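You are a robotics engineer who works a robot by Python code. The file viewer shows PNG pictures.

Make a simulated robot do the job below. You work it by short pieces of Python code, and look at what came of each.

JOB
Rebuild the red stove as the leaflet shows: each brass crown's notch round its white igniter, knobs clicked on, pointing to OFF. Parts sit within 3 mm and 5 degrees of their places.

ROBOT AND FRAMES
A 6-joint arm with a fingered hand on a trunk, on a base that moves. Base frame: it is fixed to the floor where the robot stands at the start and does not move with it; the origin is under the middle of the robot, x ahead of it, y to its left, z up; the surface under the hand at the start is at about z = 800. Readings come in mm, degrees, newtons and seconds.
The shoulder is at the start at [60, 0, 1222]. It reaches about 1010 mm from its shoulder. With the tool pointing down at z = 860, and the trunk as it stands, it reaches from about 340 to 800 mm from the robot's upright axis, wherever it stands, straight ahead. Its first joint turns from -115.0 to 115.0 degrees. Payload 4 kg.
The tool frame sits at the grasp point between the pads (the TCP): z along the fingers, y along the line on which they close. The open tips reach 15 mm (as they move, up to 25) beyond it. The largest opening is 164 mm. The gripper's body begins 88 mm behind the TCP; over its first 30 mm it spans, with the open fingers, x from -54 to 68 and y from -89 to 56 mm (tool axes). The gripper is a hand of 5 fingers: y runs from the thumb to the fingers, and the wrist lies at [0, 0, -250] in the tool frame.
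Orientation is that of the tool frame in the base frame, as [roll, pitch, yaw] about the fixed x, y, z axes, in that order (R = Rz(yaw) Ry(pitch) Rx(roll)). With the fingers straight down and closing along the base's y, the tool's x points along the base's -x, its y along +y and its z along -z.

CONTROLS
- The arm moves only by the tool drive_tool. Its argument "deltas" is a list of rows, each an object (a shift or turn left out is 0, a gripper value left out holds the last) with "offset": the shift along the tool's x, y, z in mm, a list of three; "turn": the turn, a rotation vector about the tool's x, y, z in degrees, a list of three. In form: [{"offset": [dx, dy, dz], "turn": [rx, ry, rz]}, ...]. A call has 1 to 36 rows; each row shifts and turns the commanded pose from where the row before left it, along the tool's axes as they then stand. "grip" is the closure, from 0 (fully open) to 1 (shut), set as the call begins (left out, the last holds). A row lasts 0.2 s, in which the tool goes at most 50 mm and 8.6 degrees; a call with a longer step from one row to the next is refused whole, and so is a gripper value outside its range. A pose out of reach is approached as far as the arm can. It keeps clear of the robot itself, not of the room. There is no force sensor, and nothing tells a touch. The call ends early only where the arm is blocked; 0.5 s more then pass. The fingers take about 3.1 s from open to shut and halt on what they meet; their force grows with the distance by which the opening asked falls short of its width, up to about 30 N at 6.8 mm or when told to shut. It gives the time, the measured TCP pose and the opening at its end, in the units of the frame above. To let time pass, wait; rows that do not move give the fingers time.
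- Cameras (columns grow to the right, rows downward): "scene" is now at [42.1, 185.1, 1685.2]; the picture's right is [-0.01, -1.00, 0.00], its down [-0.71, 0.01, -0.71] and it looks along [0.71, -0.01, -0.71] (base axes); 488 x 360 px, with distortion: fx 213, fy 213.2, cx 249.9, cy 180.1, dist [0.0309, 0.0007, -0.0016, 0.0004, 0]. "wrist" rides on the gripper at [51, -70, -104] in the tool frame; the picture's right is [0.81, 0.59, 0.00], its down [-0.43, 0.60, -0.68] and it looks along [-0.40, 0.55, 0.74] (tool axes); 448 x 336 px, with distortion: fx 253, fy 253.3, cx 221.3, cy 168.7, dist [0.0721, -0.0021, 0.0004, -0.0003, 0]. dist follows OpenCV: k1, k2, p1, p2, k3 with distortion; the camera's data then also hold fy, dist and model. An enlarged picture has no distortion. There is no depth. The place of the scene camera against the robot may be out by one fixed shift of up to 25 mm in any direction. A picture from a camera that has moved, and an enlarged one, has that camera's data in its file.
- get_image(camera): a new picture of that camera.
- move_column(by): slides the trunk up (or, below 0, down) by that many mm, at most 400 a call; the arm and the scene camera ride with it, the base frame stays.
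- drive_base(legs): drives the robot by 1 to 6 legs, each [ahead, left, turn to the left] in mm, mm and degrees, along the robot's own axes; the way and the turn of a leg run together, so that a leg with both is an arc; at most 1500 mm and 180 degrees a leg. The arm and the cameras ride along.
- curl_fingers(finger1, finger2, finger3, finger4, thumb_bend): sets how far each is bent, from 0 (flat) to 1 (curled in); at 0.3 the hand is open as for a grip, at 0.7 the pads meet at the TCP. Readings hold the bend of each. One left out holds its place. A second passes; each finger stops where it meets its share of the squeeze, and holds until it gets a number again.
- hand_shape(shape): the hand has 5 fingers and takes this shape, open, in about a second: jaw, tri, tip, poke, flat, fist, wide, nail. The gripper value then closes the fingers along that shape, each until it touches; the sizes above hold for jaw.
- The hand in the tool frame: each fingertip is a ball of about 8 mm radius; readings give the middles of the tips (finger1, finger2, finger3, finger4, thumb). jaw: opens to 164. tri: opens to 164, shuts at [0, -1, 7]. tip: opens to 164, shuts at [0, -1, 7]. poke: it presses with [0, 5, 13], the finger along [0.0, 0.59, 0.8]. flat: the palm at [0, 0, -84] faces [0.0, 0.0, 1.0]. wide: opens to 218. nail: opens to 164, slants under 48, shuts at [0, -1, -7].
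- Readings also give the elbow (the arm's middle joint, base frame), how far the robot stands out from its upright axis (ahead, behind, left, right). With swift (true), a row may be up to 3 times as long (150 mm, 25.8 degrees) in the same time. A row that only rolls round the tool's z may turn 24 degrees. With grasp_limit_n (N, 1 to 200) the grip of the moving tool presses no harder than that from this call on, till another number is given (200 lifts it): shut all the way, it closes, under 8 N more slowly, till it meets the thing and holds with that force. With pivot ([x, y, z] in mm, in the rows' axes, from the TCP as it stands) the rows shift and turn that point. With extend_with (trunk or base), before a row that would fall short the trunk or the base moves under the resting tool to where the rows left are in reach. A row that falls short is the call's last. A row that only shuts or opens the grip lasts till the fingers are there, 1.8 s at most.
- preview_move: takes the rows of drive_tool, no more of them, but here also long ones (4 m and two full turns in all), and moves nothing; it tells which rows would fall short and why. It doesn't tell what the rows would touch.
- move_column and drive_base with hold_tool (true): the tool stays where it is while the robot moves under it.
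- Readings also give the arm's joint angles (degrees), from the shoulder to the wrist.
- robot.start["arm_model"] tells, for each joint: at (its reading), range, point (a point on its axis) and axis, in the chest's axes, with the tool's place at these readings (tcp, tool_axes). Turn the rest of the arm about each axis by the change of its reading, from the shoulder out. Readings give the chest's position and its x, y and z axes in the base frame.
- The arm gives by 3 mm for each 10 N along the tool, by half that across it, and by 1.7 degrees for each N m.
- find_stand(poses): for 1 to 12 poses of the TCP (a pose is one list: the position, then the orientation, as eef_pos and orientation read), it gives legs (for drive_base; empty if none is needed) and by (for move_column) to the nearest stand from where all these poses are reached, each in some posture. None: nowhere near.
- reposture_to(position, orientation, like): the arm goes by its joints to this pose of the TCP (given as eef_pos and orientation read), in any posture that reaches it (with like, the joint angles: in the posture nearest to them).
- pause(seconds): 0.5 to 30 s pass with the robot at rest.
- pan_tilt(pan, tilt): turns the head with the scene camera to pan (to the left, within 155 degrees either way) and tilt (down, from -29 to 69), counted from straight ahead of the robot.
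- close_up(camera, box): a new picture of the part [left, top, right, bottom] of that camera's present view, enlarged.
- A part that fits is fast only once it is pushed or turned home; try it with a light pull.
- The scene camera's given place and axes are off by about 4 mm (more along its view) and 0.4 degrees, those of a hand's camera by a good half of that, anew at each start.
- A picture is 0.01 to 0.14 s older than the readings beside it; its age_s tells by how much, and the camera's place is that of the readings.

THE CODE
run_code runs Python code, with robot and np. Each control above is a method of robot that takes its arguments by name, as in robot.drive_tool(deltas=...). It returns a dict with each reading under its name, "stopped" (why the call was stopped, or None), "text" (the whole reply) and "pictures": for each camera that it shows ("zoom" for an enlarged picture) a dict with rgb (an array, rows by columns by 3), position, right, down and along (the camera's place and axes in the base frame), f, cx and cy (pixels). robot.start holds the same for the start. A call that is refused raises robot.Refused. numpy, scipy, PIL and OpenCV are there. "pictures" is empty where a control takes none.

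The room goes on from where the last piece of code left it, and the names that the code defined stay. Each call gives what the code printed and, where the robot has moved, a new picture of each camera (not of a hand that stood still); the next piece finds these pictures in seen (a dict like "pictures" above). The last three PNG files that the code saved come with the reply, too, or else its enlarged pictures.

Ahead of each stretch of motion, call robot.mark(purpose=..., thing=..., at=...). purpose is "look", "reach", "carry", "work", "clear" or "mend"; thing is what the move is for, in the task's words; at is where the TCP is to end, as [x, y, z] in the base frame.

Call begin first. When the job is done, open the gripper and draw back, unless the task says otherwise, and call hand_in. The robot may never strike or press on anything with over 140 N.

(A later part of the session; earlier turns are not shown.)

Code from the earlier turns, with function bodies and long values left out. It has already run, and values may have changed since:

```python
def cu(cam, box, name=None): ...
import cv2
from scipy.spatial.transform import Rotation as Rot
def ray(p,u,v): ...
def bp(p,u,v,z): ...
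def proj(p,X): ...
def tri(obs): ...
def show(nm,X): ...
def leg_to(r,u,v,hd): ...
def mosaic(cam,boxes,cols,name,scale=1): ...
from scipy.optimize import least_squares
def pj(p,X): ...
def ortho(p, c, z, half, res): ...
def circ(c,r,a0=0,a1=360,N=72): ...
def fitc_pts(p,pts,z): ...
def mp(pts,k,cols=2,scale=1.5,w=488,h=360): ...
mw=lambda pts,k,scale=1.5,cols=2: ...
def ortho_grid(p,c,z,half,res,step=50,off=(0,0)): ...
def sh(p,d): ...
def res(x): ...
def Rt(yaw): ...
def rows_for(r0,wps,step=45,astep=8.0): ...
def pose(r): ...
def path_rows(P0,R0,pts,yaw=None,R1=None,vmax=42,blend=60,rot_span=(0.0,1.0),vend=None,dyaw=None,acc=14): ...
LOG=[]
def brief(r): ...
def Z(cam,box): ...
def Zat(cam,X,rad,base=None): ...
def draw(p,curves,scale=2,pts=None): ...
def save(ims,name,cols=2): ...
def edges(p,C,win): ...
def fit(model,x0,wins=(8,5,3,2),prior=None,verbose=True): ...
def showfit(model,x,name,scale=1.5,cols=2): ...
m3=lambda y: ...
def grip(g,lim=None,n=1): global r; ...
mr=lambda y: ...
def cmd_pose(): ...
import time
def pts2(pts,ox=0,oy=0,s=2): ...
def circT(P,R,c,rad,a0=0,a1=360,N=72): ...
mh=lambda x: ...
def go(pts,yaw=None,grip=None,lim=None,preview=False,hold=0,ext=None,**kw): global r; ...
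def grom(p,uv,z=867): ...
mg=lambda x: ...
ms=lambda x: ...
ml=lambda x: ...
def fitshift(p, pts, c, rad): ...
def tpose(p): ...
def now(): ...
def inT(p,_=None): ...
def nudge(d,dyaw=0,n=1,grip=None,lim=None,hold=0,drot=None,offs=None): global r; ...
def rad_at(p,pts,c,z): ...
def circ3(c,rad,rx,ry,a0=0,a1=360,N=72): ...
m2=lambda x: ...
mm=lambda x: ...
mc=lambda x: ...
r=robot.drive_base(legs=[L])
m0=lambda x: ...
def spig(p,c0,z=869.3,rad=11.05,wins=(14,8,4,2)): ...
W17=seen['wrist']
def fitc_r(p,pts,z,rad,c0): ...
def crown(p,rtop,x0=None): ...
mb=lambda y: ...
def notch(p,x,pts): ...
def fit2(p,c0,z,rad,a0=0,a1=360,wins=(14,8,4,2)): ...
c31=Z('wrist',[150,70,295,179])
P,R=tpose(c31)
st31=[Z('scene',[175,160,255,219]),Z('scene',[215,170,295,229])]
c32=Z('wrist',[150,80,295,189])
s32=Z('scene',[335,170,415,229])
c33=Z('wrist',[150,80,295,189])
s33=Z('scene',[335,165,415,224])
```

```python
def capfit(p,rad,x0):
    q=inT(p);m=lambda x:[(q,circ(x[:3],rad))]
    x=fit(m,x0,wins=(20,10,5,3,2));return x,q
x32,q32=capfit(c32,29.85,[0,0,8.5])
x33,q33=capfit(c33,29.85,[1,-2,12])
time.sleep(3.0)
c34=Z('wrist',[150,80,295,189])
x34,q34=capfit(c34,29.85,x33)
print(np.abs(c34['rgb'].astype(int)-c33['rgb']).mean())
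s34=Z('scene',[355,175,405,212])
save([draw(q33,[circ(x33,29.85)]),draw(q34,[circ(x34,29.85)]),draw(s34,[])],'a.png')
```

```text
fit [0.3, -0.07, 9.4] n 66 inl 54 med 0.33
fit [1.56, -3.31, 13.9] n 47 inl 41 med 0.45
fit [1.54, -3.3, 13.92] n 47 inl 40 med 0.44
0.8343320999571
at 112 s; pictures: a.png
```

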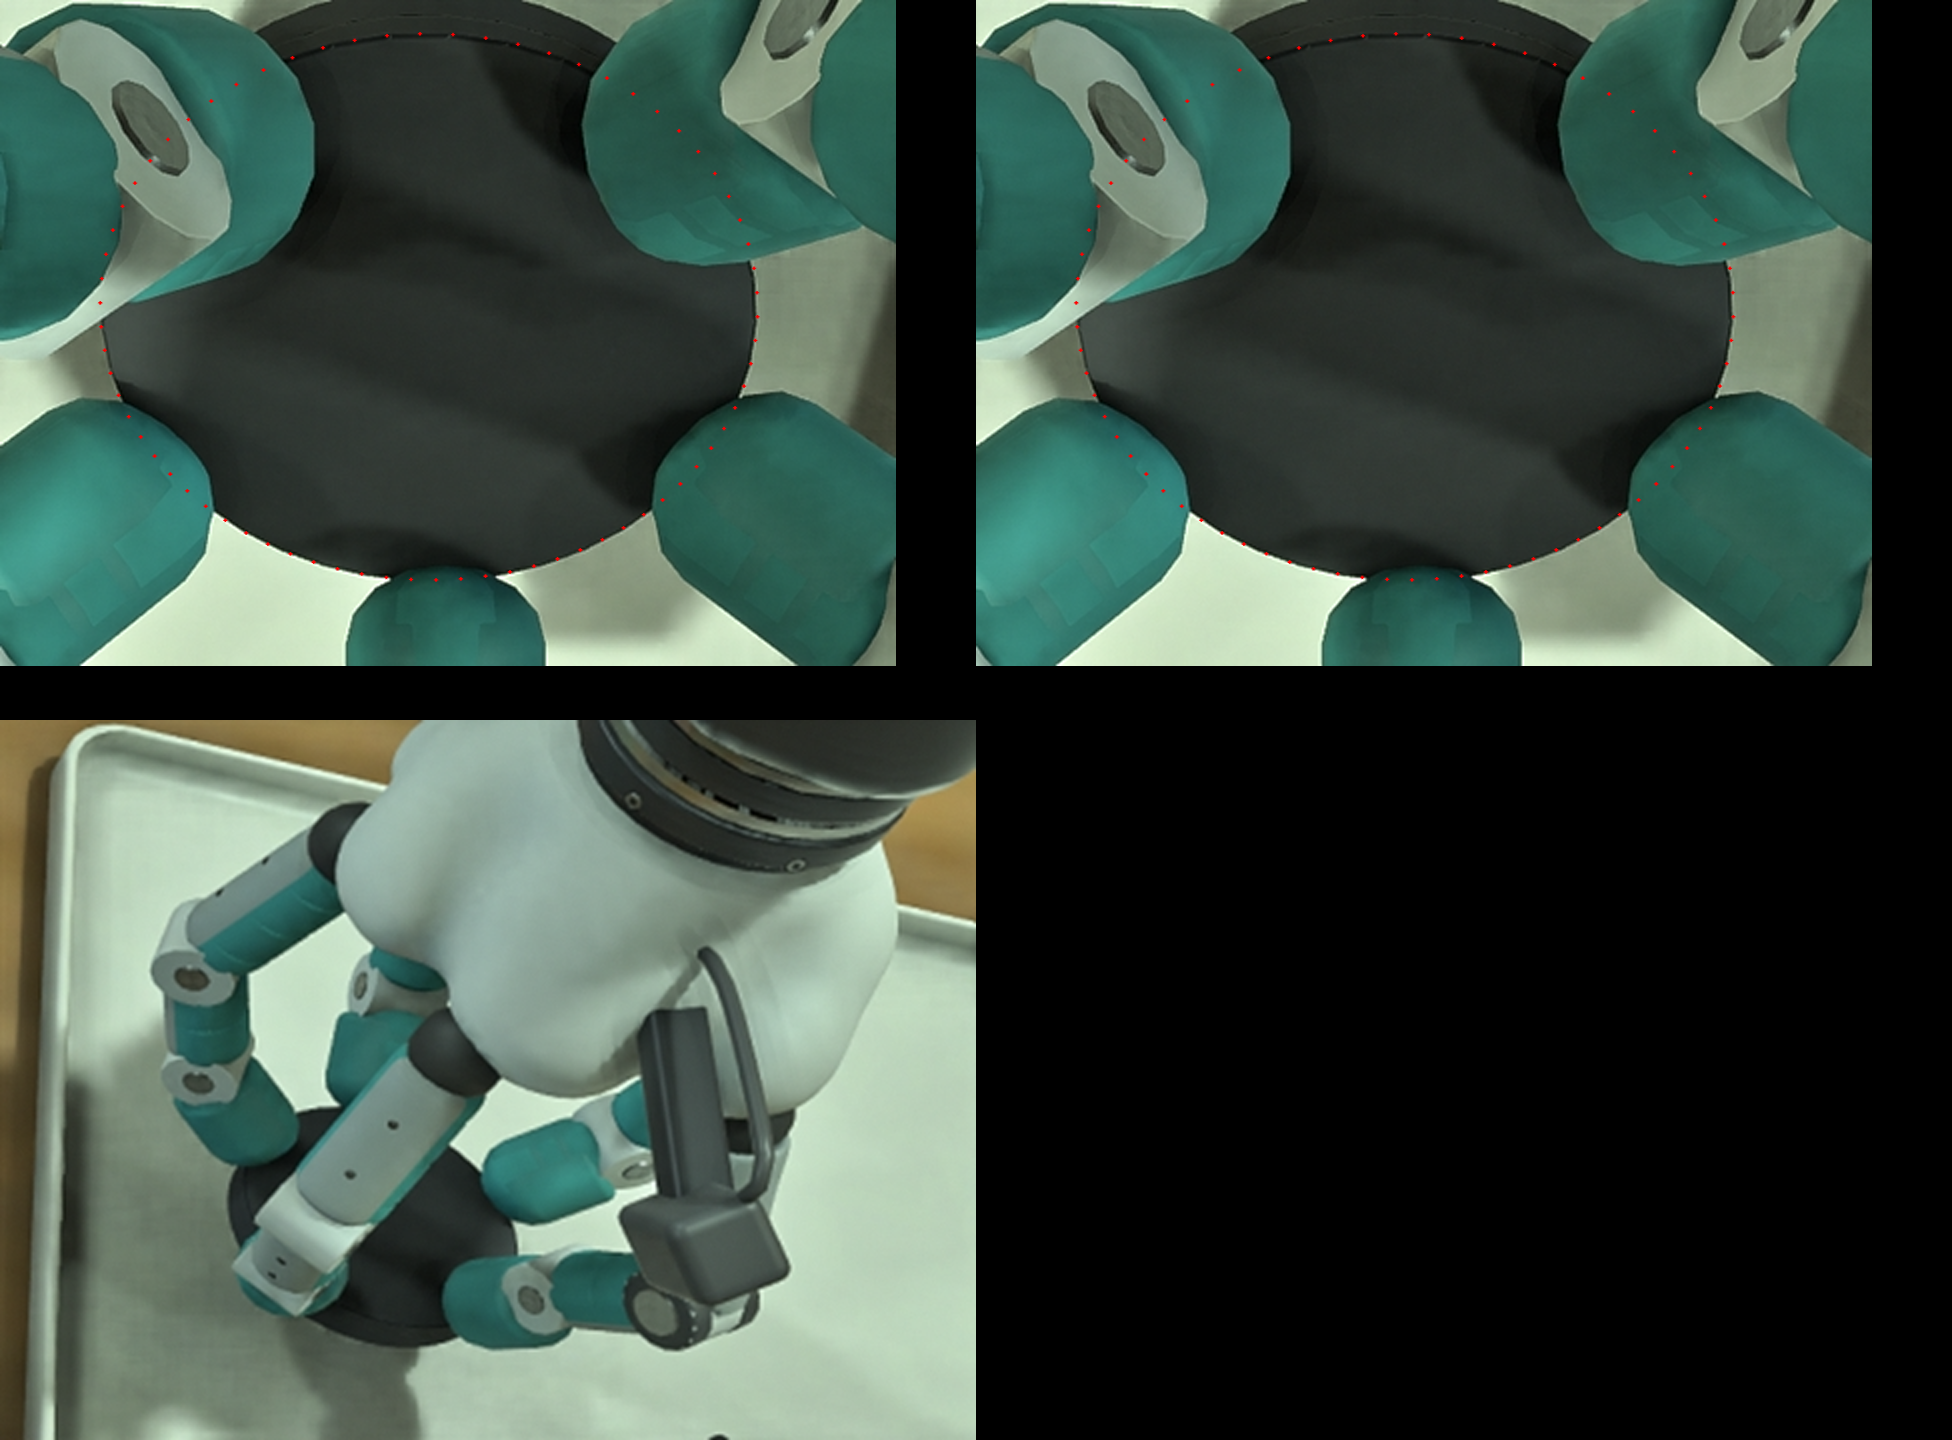

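```python
r=robot.pause(seconds=4);brief(r);print(r['fingertips'])
c35=Z('wrist',[150,80,295,189])
x35,q35=capfit(c35,29.85,x33)
save([draw(q33,[circ(x33,29.85)]),draw(q35,[circ(x33,29.85)])],'a.png')
```

```text
t 116.4 pos [638.8, 260.6, 850.6] ori [-180.0, 0.0, -49.1] w 55.2 stopped None j [19.6, 60.5, 0.0, 74.7, 0.1, 44.7, -52.6] chest [1323.9, 139.0, 1221.9] {}
[[31.6, -11.2, 5.7], [16.6, 22.6, 4.6], [-16.1, 22.2, 4.7], [-29.3, -10.8, 4.8], [-0.4, -32.8, 4.8]]
fit [1.55, -3.3, 13.89] n 48 inl 41 med 0.4
at 116 s; pictures: scene, wrist, a.png
```

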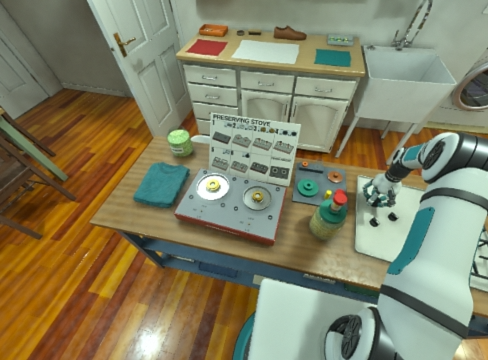

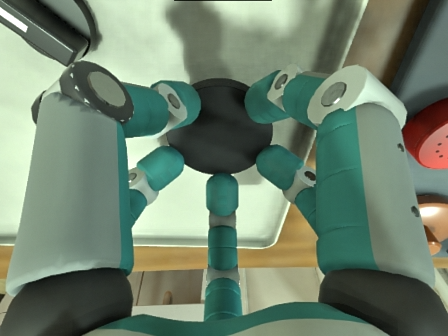

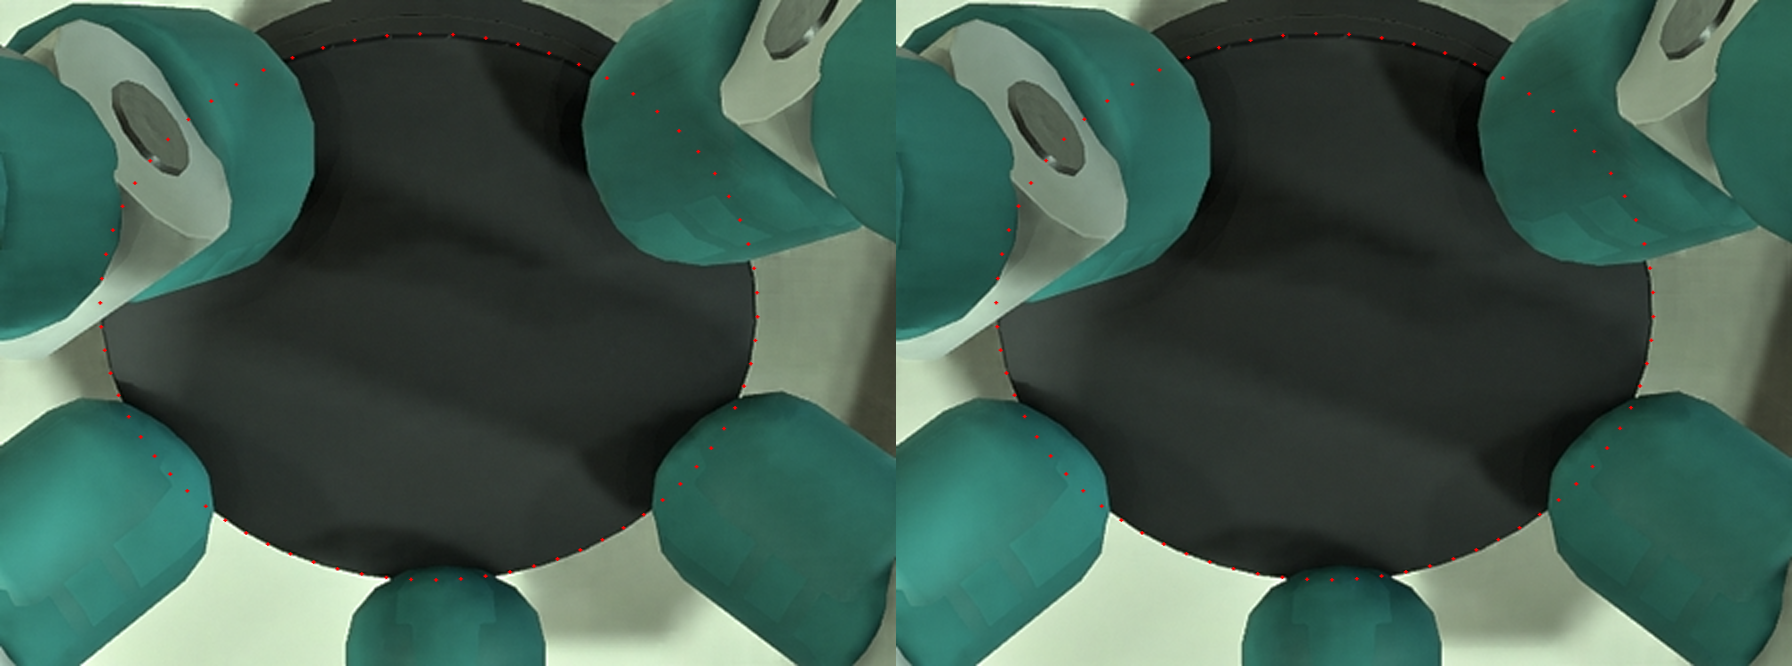

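```python
def tipsov(p,ft,rad=8):
    q=inT(p);im=draw(q,[],2)
    for tp in ft:
        uv=pj(q,[tp])[0];d=(np.array(tp)-q['position'])@q['along'];rr=rad*q['f']/d
        cv2.circle(im,(int(uv[0]*2),int(uv[1]*2)),int(rr*2),(255,0,0),1);cv2.circle(im,(int(uv[0]*2),int(uv[1]*2)),3,(255,0,0),-1)
    return im
w35=Z('wrist',[100,45,345,229])
ft31=[l for l in LOG if abs(l['clock']-108.0)<0.06][0]['fingertips']
save([tipsov(w35,r['fingertips']),tipsov(W17,[[44.0,-14.2,6.9],[27.1,38.1,6.3],[-26.9,37.5,7.4],[-43.8,-14.1,7.1],[-0.3,-46.9,6.7]])],'a.png')
```

```text
at 116 s; pictures: a.png
```

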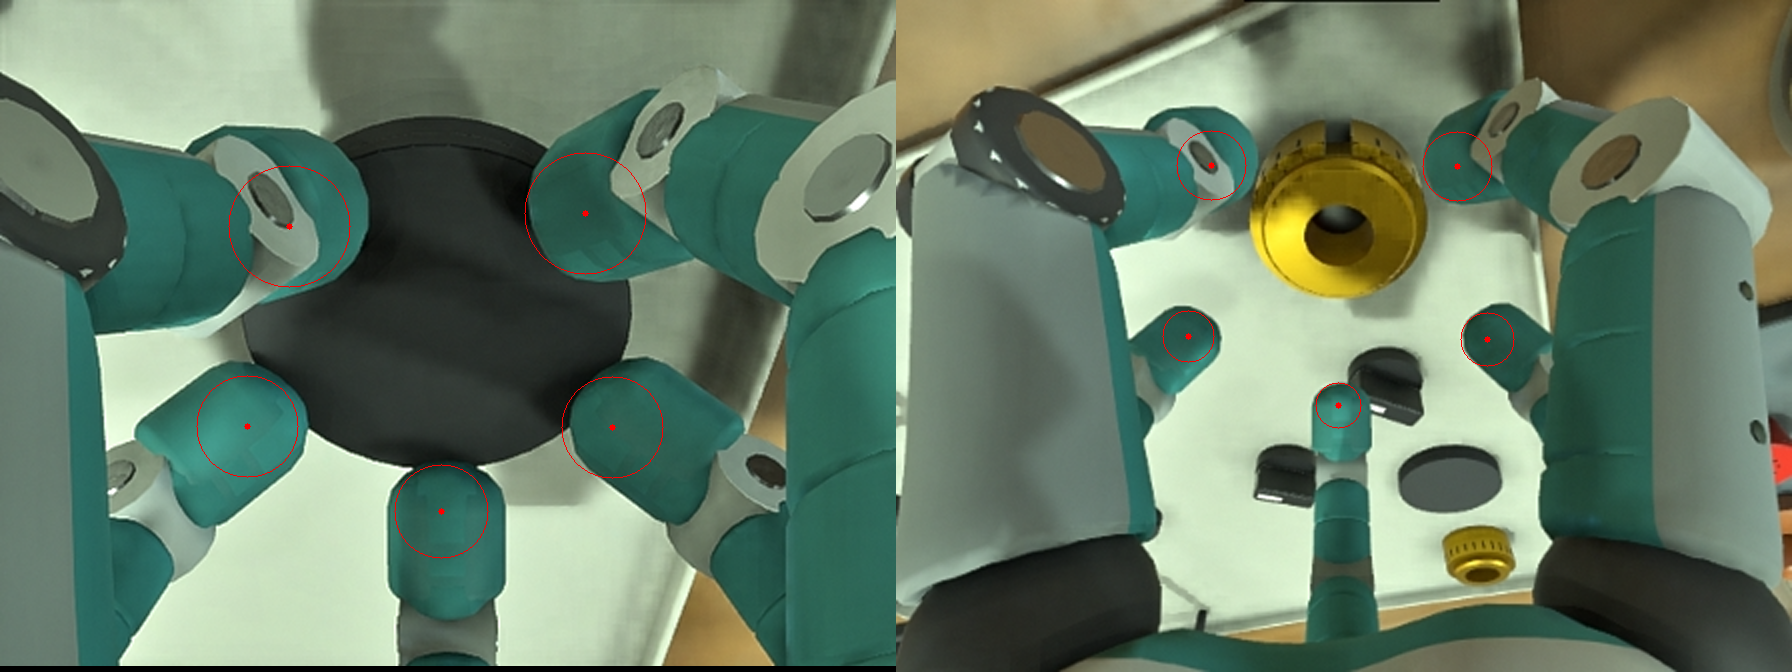

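```python
robot.mark(purpose="mend", thing="large black cap", at=[641,262,819.5])
Pc,Rc=cmd_pose();print(Pc);off=Rc.apply([1.3,-3.2,0]);print(off)
nudge(None,offs=[[0,0,-9],[0,0,-9],[0,0,-4.5],[0,0,-1.5]])
nudge(None,offs=[[0,0,0],[off[0]*0.4,off[1]*0.4,-1],[off[0]*0.4,off[1]*0.4,-2.5],[0,0,-1.8]],grip=0.55)
print(r['fingertips'],cmd_pose()[0])
c36=Z('wrist',[150,80,295,189]);x36,q36=capfit(c36,29.85,[0,0,9])
save([draw(q36,[circ(x36,29.85)])],'a.png')
```

```text
[640.63 260.9  848.8 ]
[3.27 1.12 0.  ]
t 118.1 pos [638.2, 260.2, 827.1] ori [-179.9, 0.1, -49.1] w 55.2 stopped None j [19.5, 63.4, 0.0, 73.2, -0.1, 43.2, -52.4] chest [1324.0, 139.0, 1221.9] {}
settled [637.12 259.24 825.55] [179.96   0.12 -48.91] moved [ -1.85  -1.85 -23.88] asked [  0.   0. -24.]
t 119.7 pos [643.1, 261.5, 821.2] ori [-180.0, 0.0, -49.2] w 73.6 stopped None j [19.8, 63.8, 0.0, 73.7, 0.0, 42.4, -52.7] chest [1324.3, 139.0, 1222.0] {}
settled [642.35 261.86 819.6 ] [179.89   0.08 -49.08] moved [ 5.23  2.62 -5.95] asked [ 2.61  0.9  -5.3 ]
[[43.1, -14.0, 7.6], [26.3, 36.6, 5.6], [-26.8, 36.4, 5.4], [-43.7, -14.7, 7.8], [0.0, -44.9, 7.1]] [643.19 261.73 819.48]
fit [0.3, 1.93, 9.08] n 71 inl 60 med 0.24
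at 120 s; pictures: scene, wrist, a.png
```

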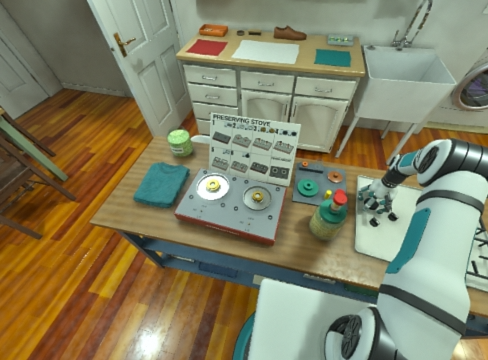

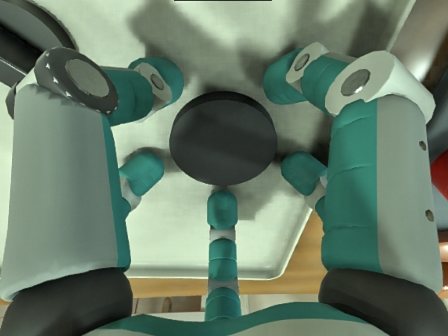

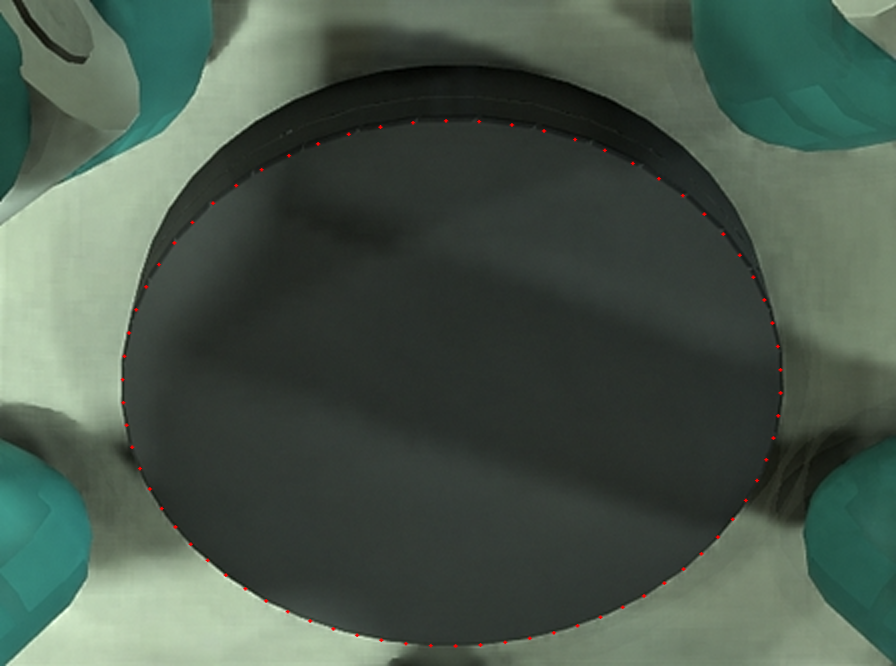

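```python
grip(1.0,lim=7,n=6)
c37=Z('wrist',[150,80,295,189]);x37,q37=capfit(c37,29.85,[0,0,9])
w37=Z('wrist',[100,45,345,229])
save([draw(q37,[circ(x37,29.85)]),tipsov(w37,r['fingertips'])],'a.png')
```

```text
t 121.7 pos [643.2, 261.1, 820.8] ori [-180.0, 0.0, -49.2] w 54.8 stopped None j [19.8, 63.8, 0.0, 73.7, 0.1, 42.4, -52.7] chest [1324.3, 139.0, 1221.9] {}
[[33.7, -9.9, 5.9], [20.5, 28.7, 6.1], [-21.0, 28.5, 5.9], [-34.1, -10.8, 5.3], [-0.2, -33.7, 6.5]]
fit [-0.06, 2.66, 8.68] n 63 inl 49 med 0.29
at 122 s; pictures: scene, wrist, a.png
```

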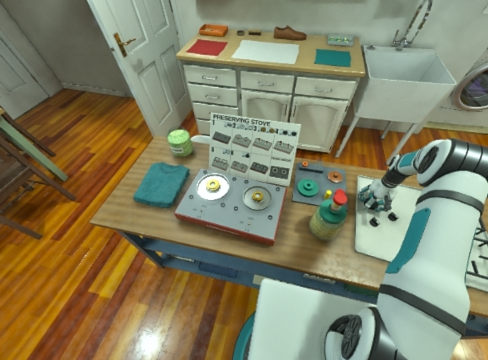

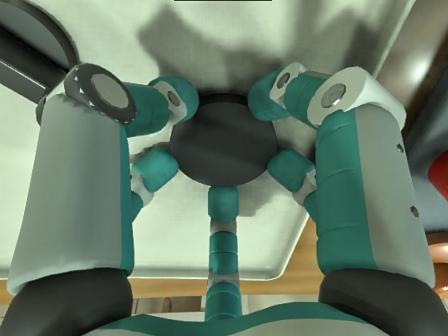

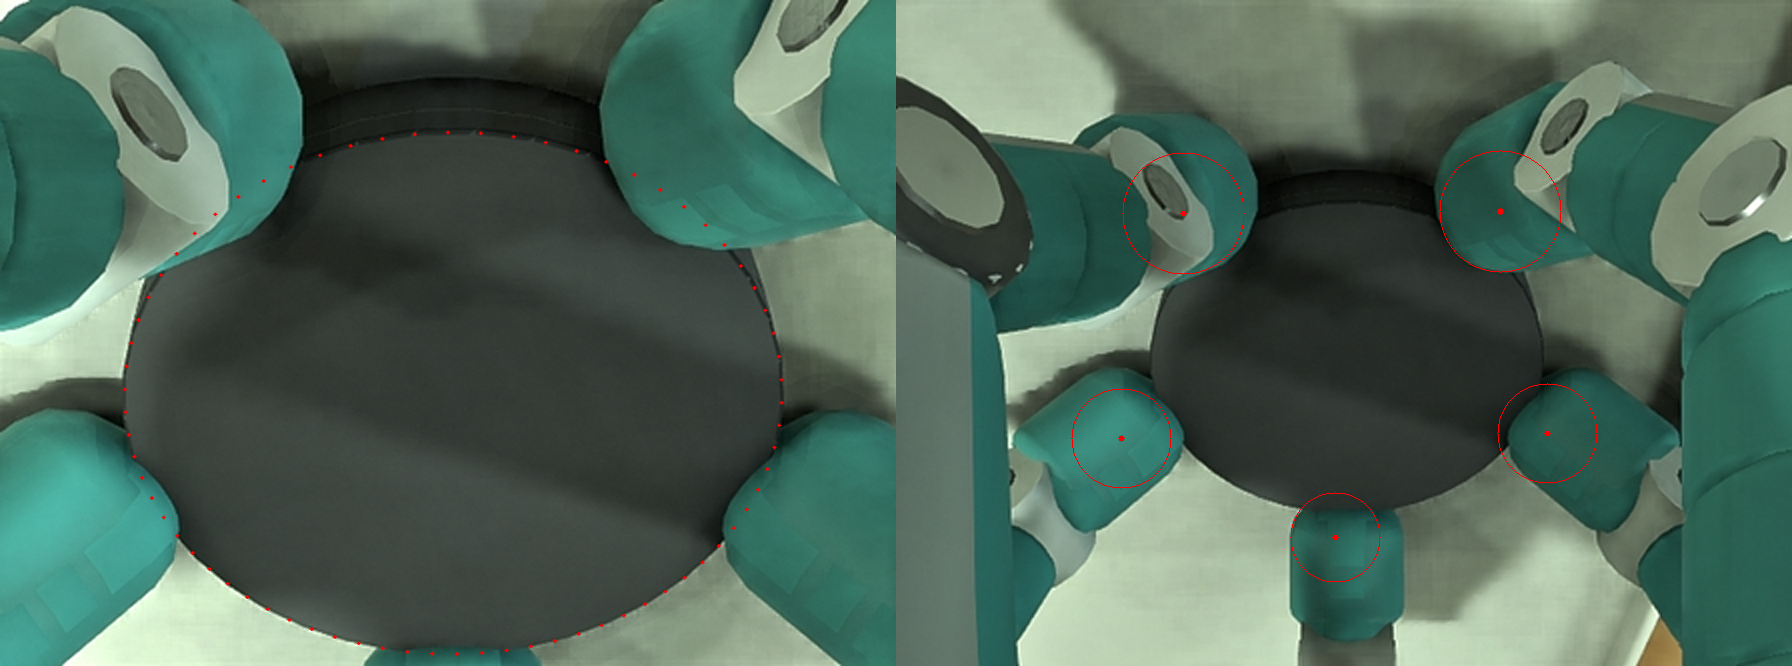

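```python
robot.mark(purpose="carry", thing="large black cap", at=[844,-438,922])
nudge(None,offs=[[0,0,4],[0,0,8],[0,0,8],[0,0,8]])
c38=Z('wrist',[150,80,295,189]);x38,q38=capfit(c38,29.85,x37);print(r['fingertips'])
assert x38[2]<11
tg=np.array([843.2,-438.3,922])-Rt(-49).apply([x38[0],x38[1],0]);print(tg)
go([[643,255,960],[700,100,1070],[790,-170,1070],tg+[0,0,70],tg],yaw=-49,blend=80)
c39=Z('wrist',[150,80,295,189]);x39,q39=capfit(c39,29.85,x38);d39=Z('wrist',[160,40,285,134]);s39=Z('scene',[180,160,260,219])
save([draw(q39,[circ(x39,29.85)]),draw(d39,[]),draw(s39,[])],'a.png')
```

```text
t 123.0 pos [641.6, 263.0, 847.4] ori [-180.0, 0.0, -49.1] w 54.8 stopped None j [19.8, 60.6, 0.0, 75.2, 0.1, 44.1, -52.8] chest [1324.0, 139.0, 1221.8] {}
settled [641.59 262.63 847.57] [179.9    0.06 -49.08] moved [-0.87  1.05 28.28] asked [ 0.  0. 28.]
fit [0.28, 2.16, 8.65] n 61 inl 51 med 0.27
[[33.3, -10.9, 5.6], [20.5, 28.7, 6.1], [-21.0, 28.5, 5.9], [-34.1, -10.8, 5.3], [-0.1, -35.6, 6.0]]
[ 844.65 -436.67  922.  ]
t 129.1 pos [843.0, -435.7, 923.7] ori [-180.0, 0.0, -49.1] w 22.0 stopped None j [-45.1, 63.9, 0.0, 55.8, 0.0, 60.1, 12.1] chest [1325.8, 136.0, 1221.6] {}
err [-1.65  0.97  1.7 ] rows 25
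fit [-0.14, 4.71, 9.17] n 27 inl 16 med 0.59
at 129 s; pictures: scene, wrist, a.png
```

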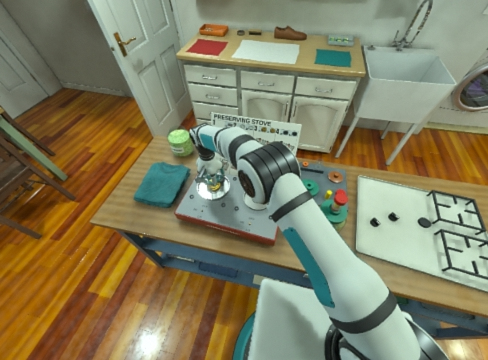

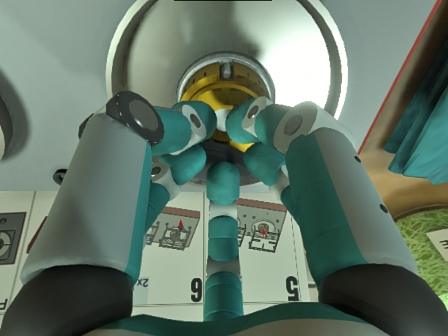

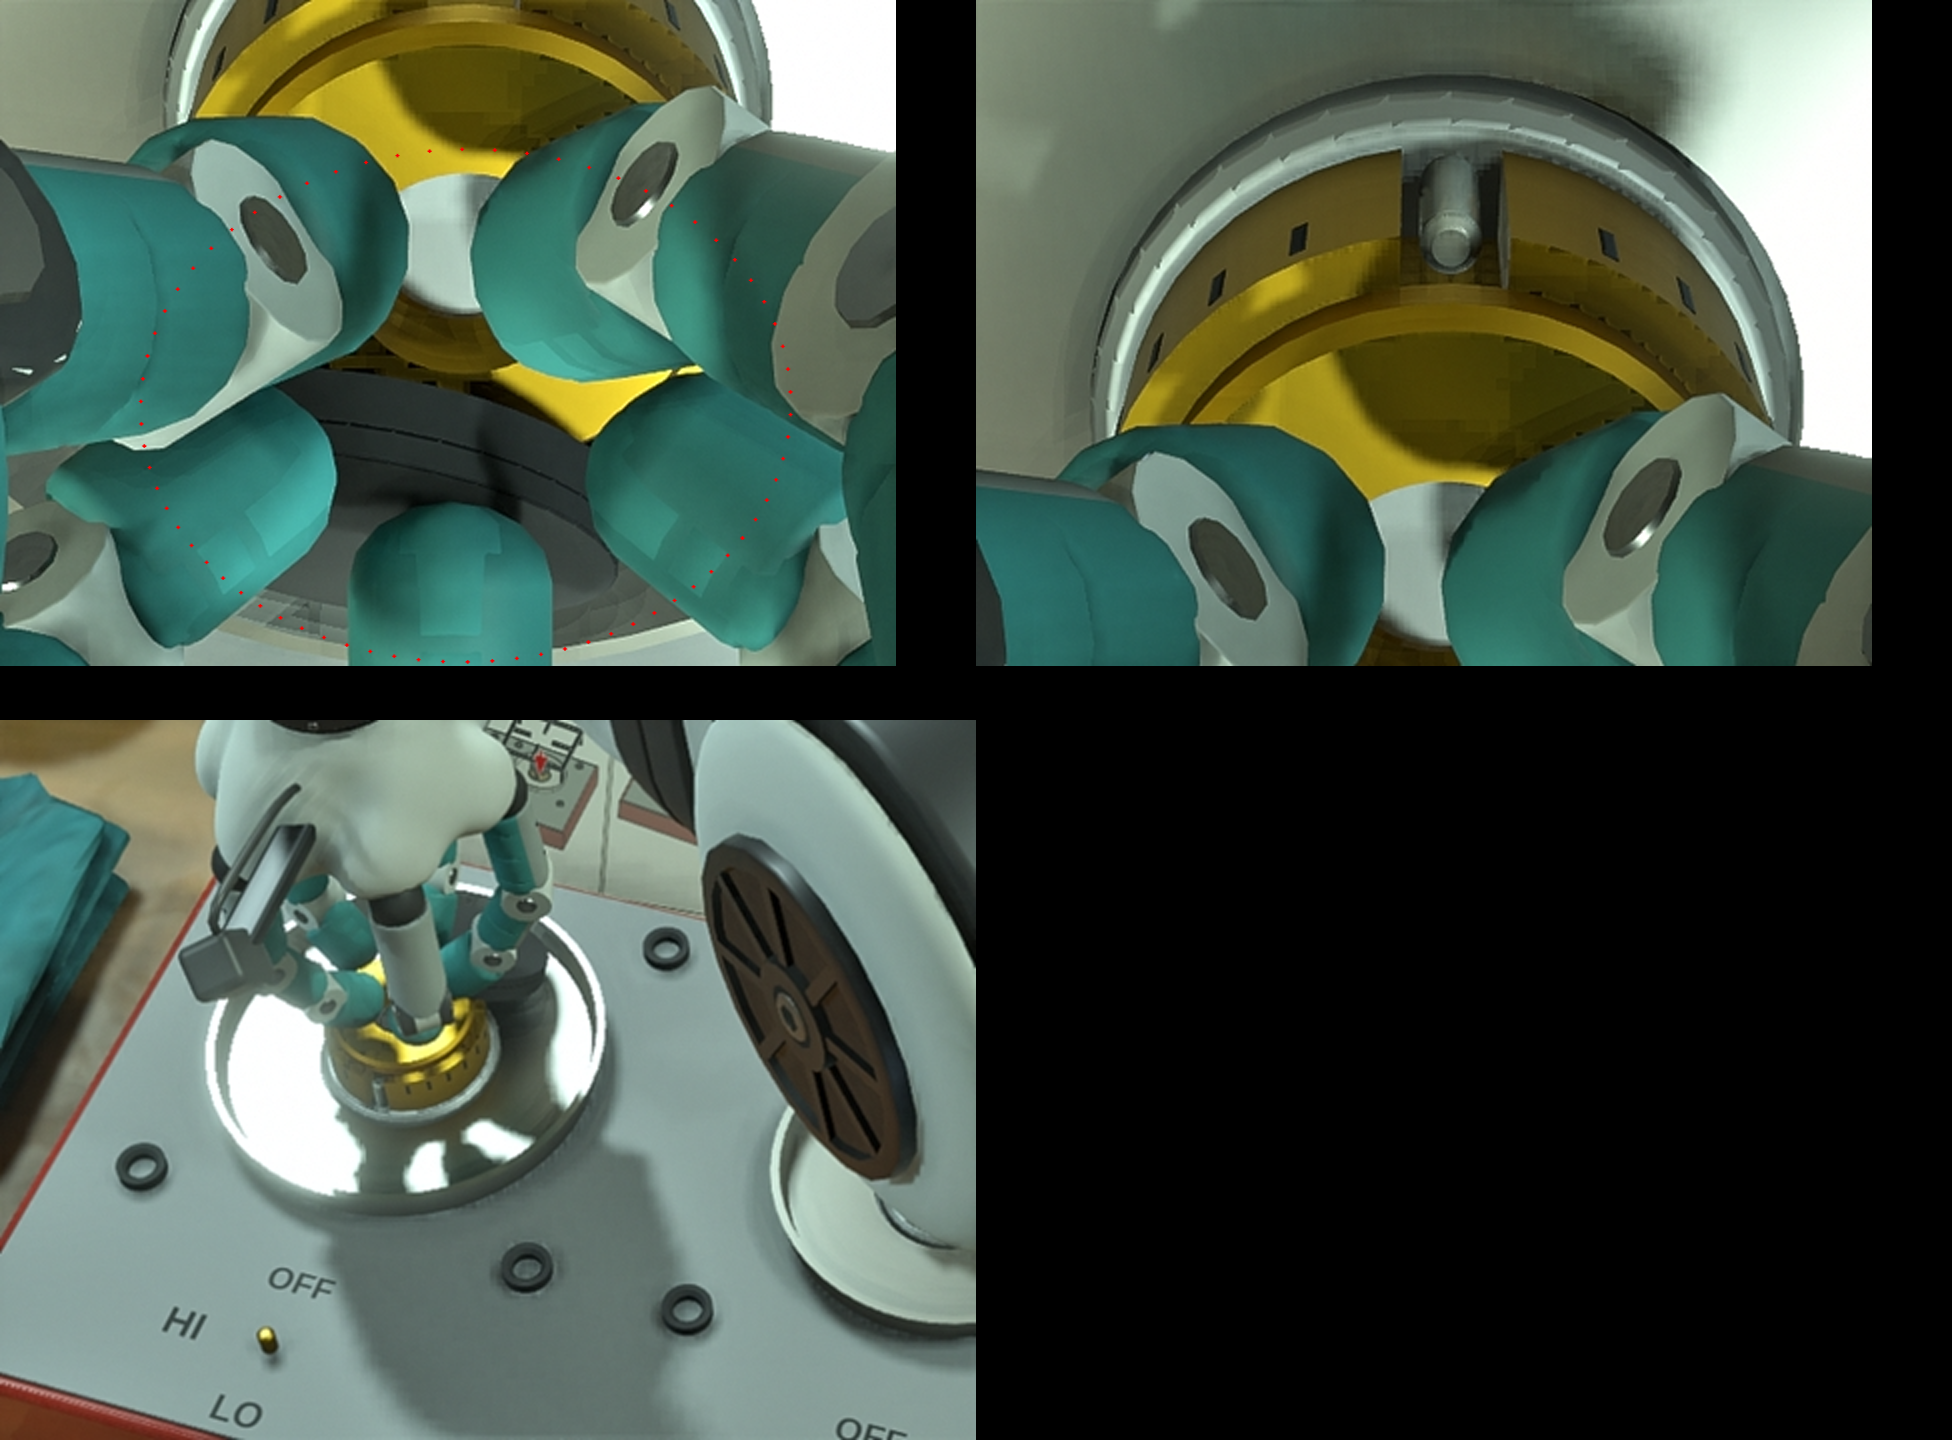

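```python
print(r['fingertips'],r['bend'])
robot.mark(purpose="mend", thing="large black cap", at=[822,-432,950])
go([[835,-434,945],[815,-430,955]],yaw=-49,grip=0.35,vmax=20,hold=3)
c40=Z('wrist',[130,20,315,159]);s40=Z('scene',[190,163,245,204])
save([draw(c40,[]),draw(s40,[])],'a.png')
```

```text
[[16.5, -5.1, 6.1], [12.0, 17.4, 6.9], [-10.0, 15.9, 7.1], [-16.2, -4.6, 7.5], [-0.1, -18.6, 6.2]] [0.66, 0.64, 0.64, 0.65, 0.64]
t 131.2 pos [813.0, -430.9, 954.7] ori [-179.9, 0.0, -49.1] w 105.2 stopped None j [-43.1, 64.6, 0.0, 49.7, 0.0, 65.6, 10.2] chest [1325.7, 135.9, 1221.6] {}
err [-2.  -0.9 -0.3] rows 7
at 131 s; pictures: scene, wrist, a.png
```

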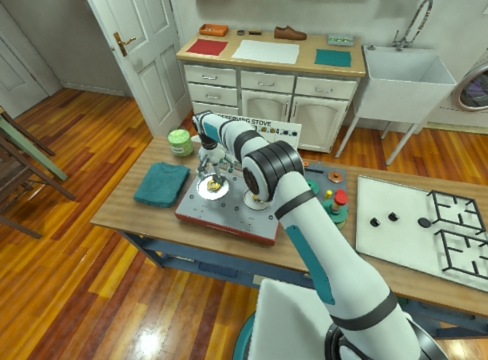

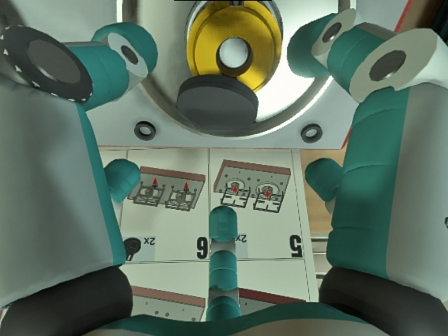

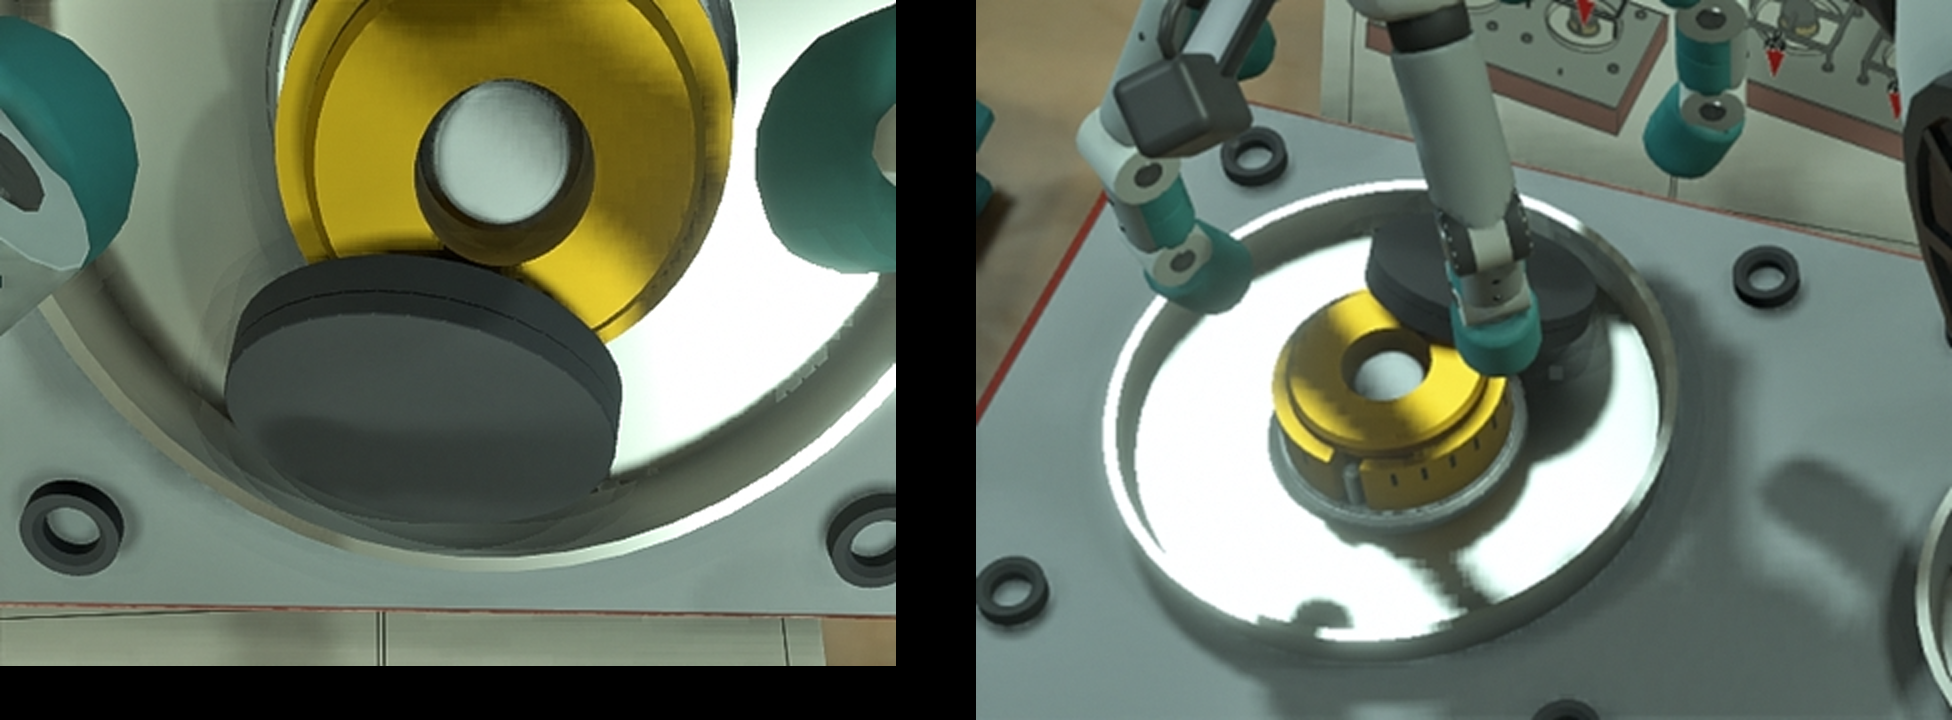

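```python
def disc(c,nrm,rad,a0=0,a1=360,N=72):
    nrm=np.array(nrm,float);nrm/=np.linalg.norm(nrm);R_,_=Rot.align_vectors([nrm],[[0,0,1]])
    return R_.apply(circ([0,0,0],rad,a0,a1,N))+np.array(c)
def nv(x): 
    v=np.array([x[0],x[1],1.]);return v/np.linalg.norm(v)
tp=pts2([(225,395),(260,337),(350,312),(480,335),(570,385),(617,455),(590,497),(480,523),(340,492),(260,447)])
from scipy.spatial import cKDTree
def f(x):
    uv=pj(c40,disc(x[:3],nv(x[3:5]),29.6,N=1500));return cKDTree(uv).query(tp)[0]
s=least_squares(f,[800,-432,892,-0.55,0.1]);print(s.x,s.fun.round(1))
m=lambda x:[(c40,disc(x[:3],nv(x[3:5]),29.75))]
xcap=fit(m,s.x,wins=(3,2));nc=nv(xcap[3:5]);print('normal',nc,'tilt',np.degrees(np.arccos(nc[2])),'az',np.degrees(np.arctan2(nc[1],nc[0])))
top=disc(xcap[:3],nc,29.85);bot=disc(xcap[:3]-9.5*nc,nc,29.85);print('low',bot[bot[:,2].argmin()],'high',top[top[:,2].argmax()])
xc=fit(lambda x:[(c40,circ(x[:3],11.63,-120,120)),(c40,circ(x[:3],24.42,-130,130))],[843,-438,894],wins=(20,10,5,2))
Ds=fitshift(s40,pts2([(1341,358),(1383,329),(1388,401),(1436,372)],976),xc,11.63)
save([draw(c40,[top,bot]),draw(sh(s40,Ds),[top,bot,circ(xc,24.42)])],'a.png')
print(tpose(c40)[0])
```

```text
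[ 804.02 -430.1   893.74   -0.63    0.17] [0.5 1.3 1.3 0.4 1.1 0.6 0.2 0.2 0.8 0.3]
fit [802.87, -430.12, 891.8, -0.6, 0.13] n 57 inl 47 med 0.18
normal [-0.51  0.11  0.85] tilt 31.57291210215903 az 168.05875540560635
low [ 782.66 -426.88  868.09] high [ 827.94 -434.39  907.42]
fit [842.91, -438.21, 895.12] n 120 inl 111 med 0.14
res [0.95 0.09 0.07 0.97]
[ 812.43 -432.35  955.65]
at 131 s; pictures: a.png
```

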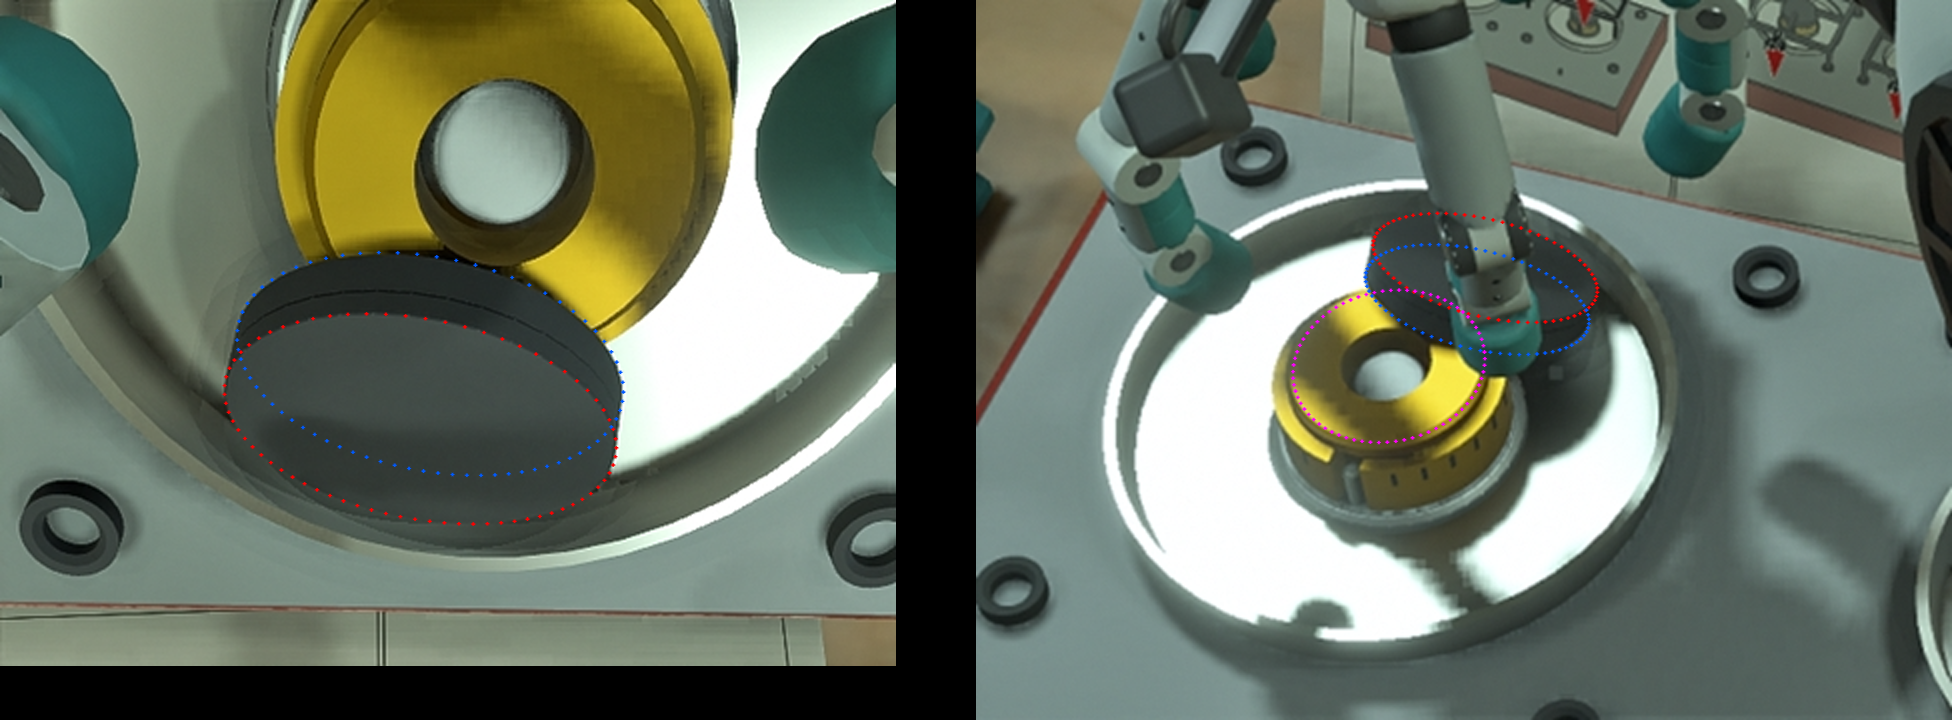

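```python
robot.mark(purpose="mend", thing="large black cap", at=[805.3,-430.6,925])
r=robot.hand_shape(shape="tip");brief(r);print(r['fingertips'],r['bend'])
go([[805.3,-430.6,928]],yaw=-12,grip=0.53,hold=2)
print(r['fingertips'],r['bend'])
s41=Z('scene',[175,150,260,213]);w41=Z('wrist',[100,0,345,184])
save([tipsov(w41,r['fingertips']),draw(s41,[])],'a.png')
```

```text
t 132.1 pos [813.1, -431.0, 954.6] ori [-179.9, 0.0, -49.1] w 160.4 stopped None j [-43.1, 64.6, 0.0, 49.7, 0.1, 65.6, 10.2] chest [1325.7, 135.9, 1221.6] {}
[[110.5, -36.2, -8.0], [51.7, 72.4, 6.5], [-51.8, 71.8, 7.4], [-108.9, -35.2, -8.4], [-0.4, -88.8, 7.0]] [0.09, 0.3, 0.31, 0.09, 0.31]
t 134.3 pos [805.7, -430.3, 926.8] ori [-179.9, -0.1, -12.1] w 74.6 stopped None j [-42.6, 68.0, 0.0, 47.2, 0.2, 64.8, -27.5] chest [1325.7, 135.9, 1221.6] {}
err [ 0.4  0.3 -1.2] rows 9
[[111.3, -35.8, -9.5], [25.8, 35.2, 7.8], [-26.3, 35.3, 5.5], [-112.1, -36.7, -9.1], [0.5, -46.1, 6.2]] [0.01, 0.52, 0.53, 0.0, 0.51]
at 134 s; pictures: scene, wrist, a.png
```

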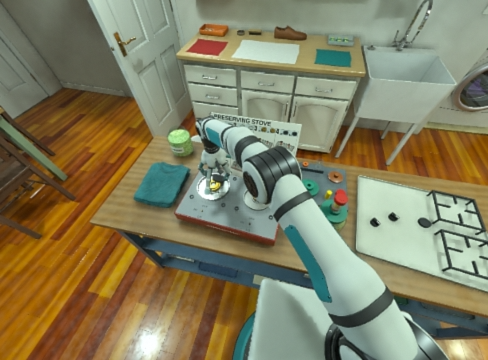

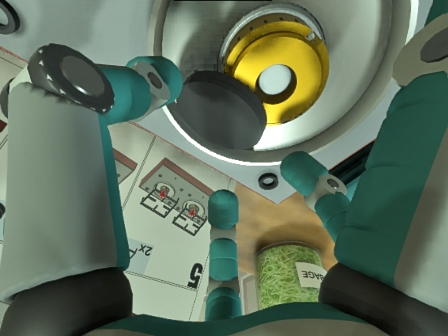

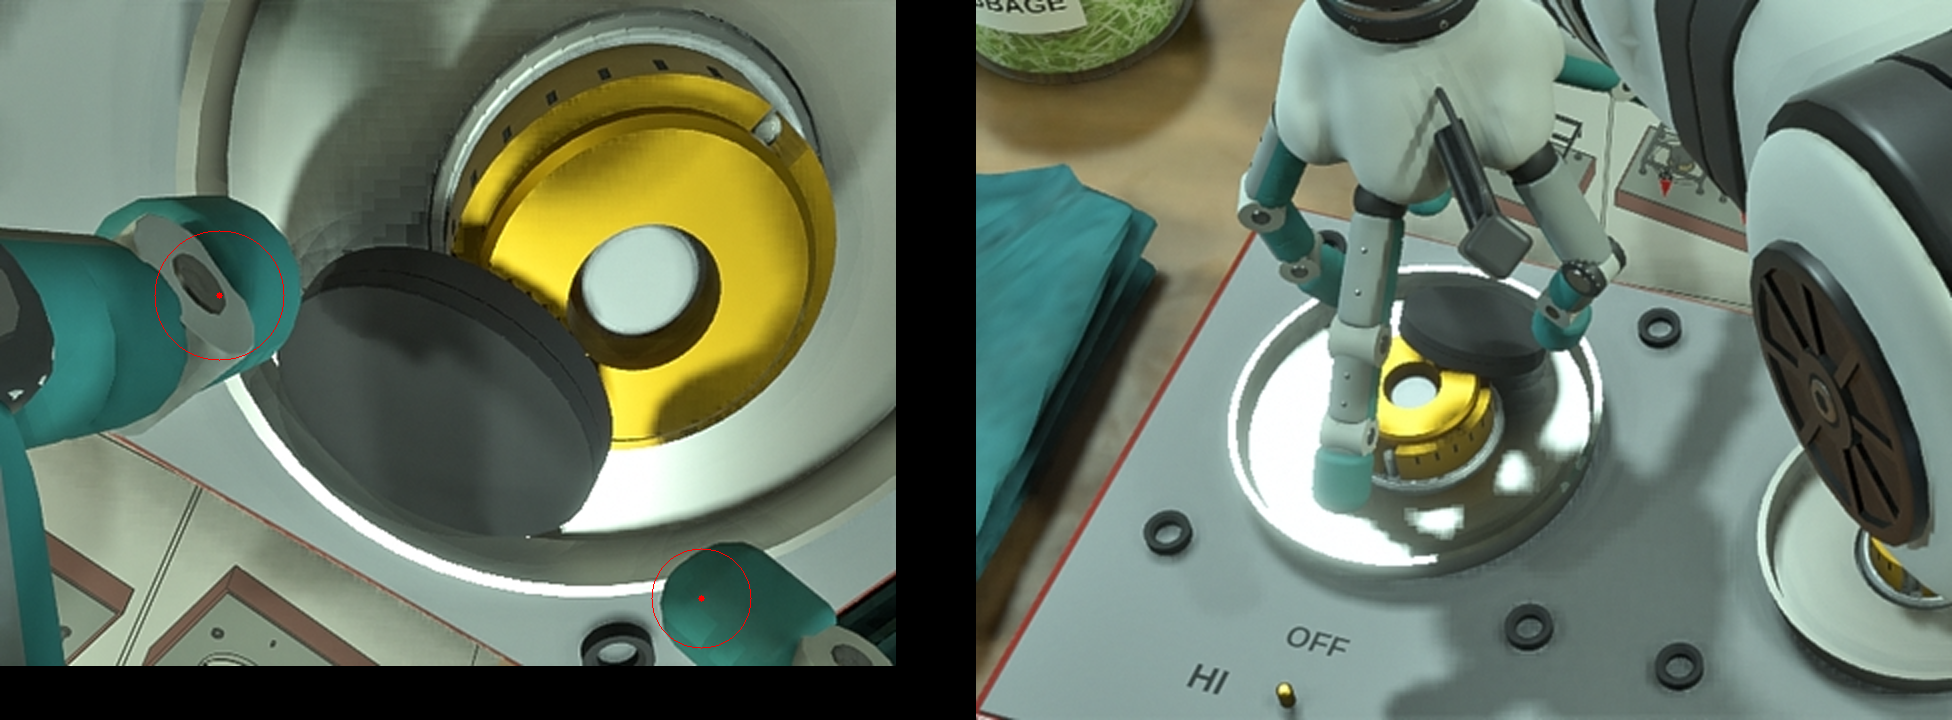

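```python
m=lambda x:[(w41,disc(x[:3],nv(x[3:5]),29.75))]
xcap=fit(m,xcap,wins=(8,4,2));nc=nv(xcap[3:5]);mid=xcap[:3]-4.75*nc;print(mid,tpose(w41)[0],cmd_pose()[0])
robot.mark(purpose="mend", thing="large black cap", at=[794,-428,894])
r=robot.curl_fingers(finger2=0.51,finger3=0.0,thumb_bend=0.51);print(r['fingertips'],r['bend'])
tg=np.array([805.5,-430.4,894])-11.7*np.array([np.cos(np.radians(-12)),np.sin(np.radians(-12)),0])
go([tg+[0,0,22],tg],yaw=-30,lim=10,vmax=15,acc=8,blend=12,rot_span=(0,0.6))
print(r['fingertips'],r['bend'])
s42=Z('scene',[185,160,250,208]);w42=Z('wrist',[100,40,345,224])
m=lambda x:[(w42,disc(x[:3],nv(x[3:5]),29.75))]
xcap2=fit(m,xcap,wins=(8,4,2));nc=nv(xcap2[3:5]);mid=xcap2[:3]-4.75*nc;P,R=tpose(w42);print('mid in tool',R.inv().apply(mid-P),'n',R.inv().apply(nc))
save([tipsov(w42,r['fingertips']),draw(s42,[]),draw(w42,[m(xcap2)[0][1]])],'a.png')
```

```text
fit [802.74, -430.73, 891.53, -0.54, 0.13] n 51 inl 40 med 0.27
[ 804.99 -431.28  887.39] [ 804.78 -432.32  927.81] [ 805.35 -430.56  928.46]
[[113.2, -36.9, -11.1], [26.9, 38.3, 7.0], [-35.6, 49.0, 6.6], [-113.6, -36.7, -11.5], [0.4, -47.0, 5.5]] [0.0, 0.51, 0.44, 0.0, 0.51]
t 137.2 pos [793.6, -428.5, 894.6] ori [-179.8, 0.1, -29.9] w 99.8 stopped None j [-41.8, 73.2, 0.0, 42.4, -0.1, 64.4, -10.4] chest [1325.5, 135.9, 1221.6] {}
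err [-0.46 -0.53  0.6 ] rows 5
[[113.2, -36.9, -11.1], [26.9, 38.3, 7.0], [-51.9, 73.4, 2.0], [-113.6, -36.7, -11.5], [0.4, -47.0, 5.5]] [0.0, 0.51, 0.31, 0.0, 0.51]
fit [803.36, -431.13, 892.01, -0.59, 0.11] n 70 inl 63 med 0.3
mid in tool [12.76 -5.44  7.46] n [-0.49  0.17 -0.86]
at 137 s; pictures: scene, wrist, a.png
```

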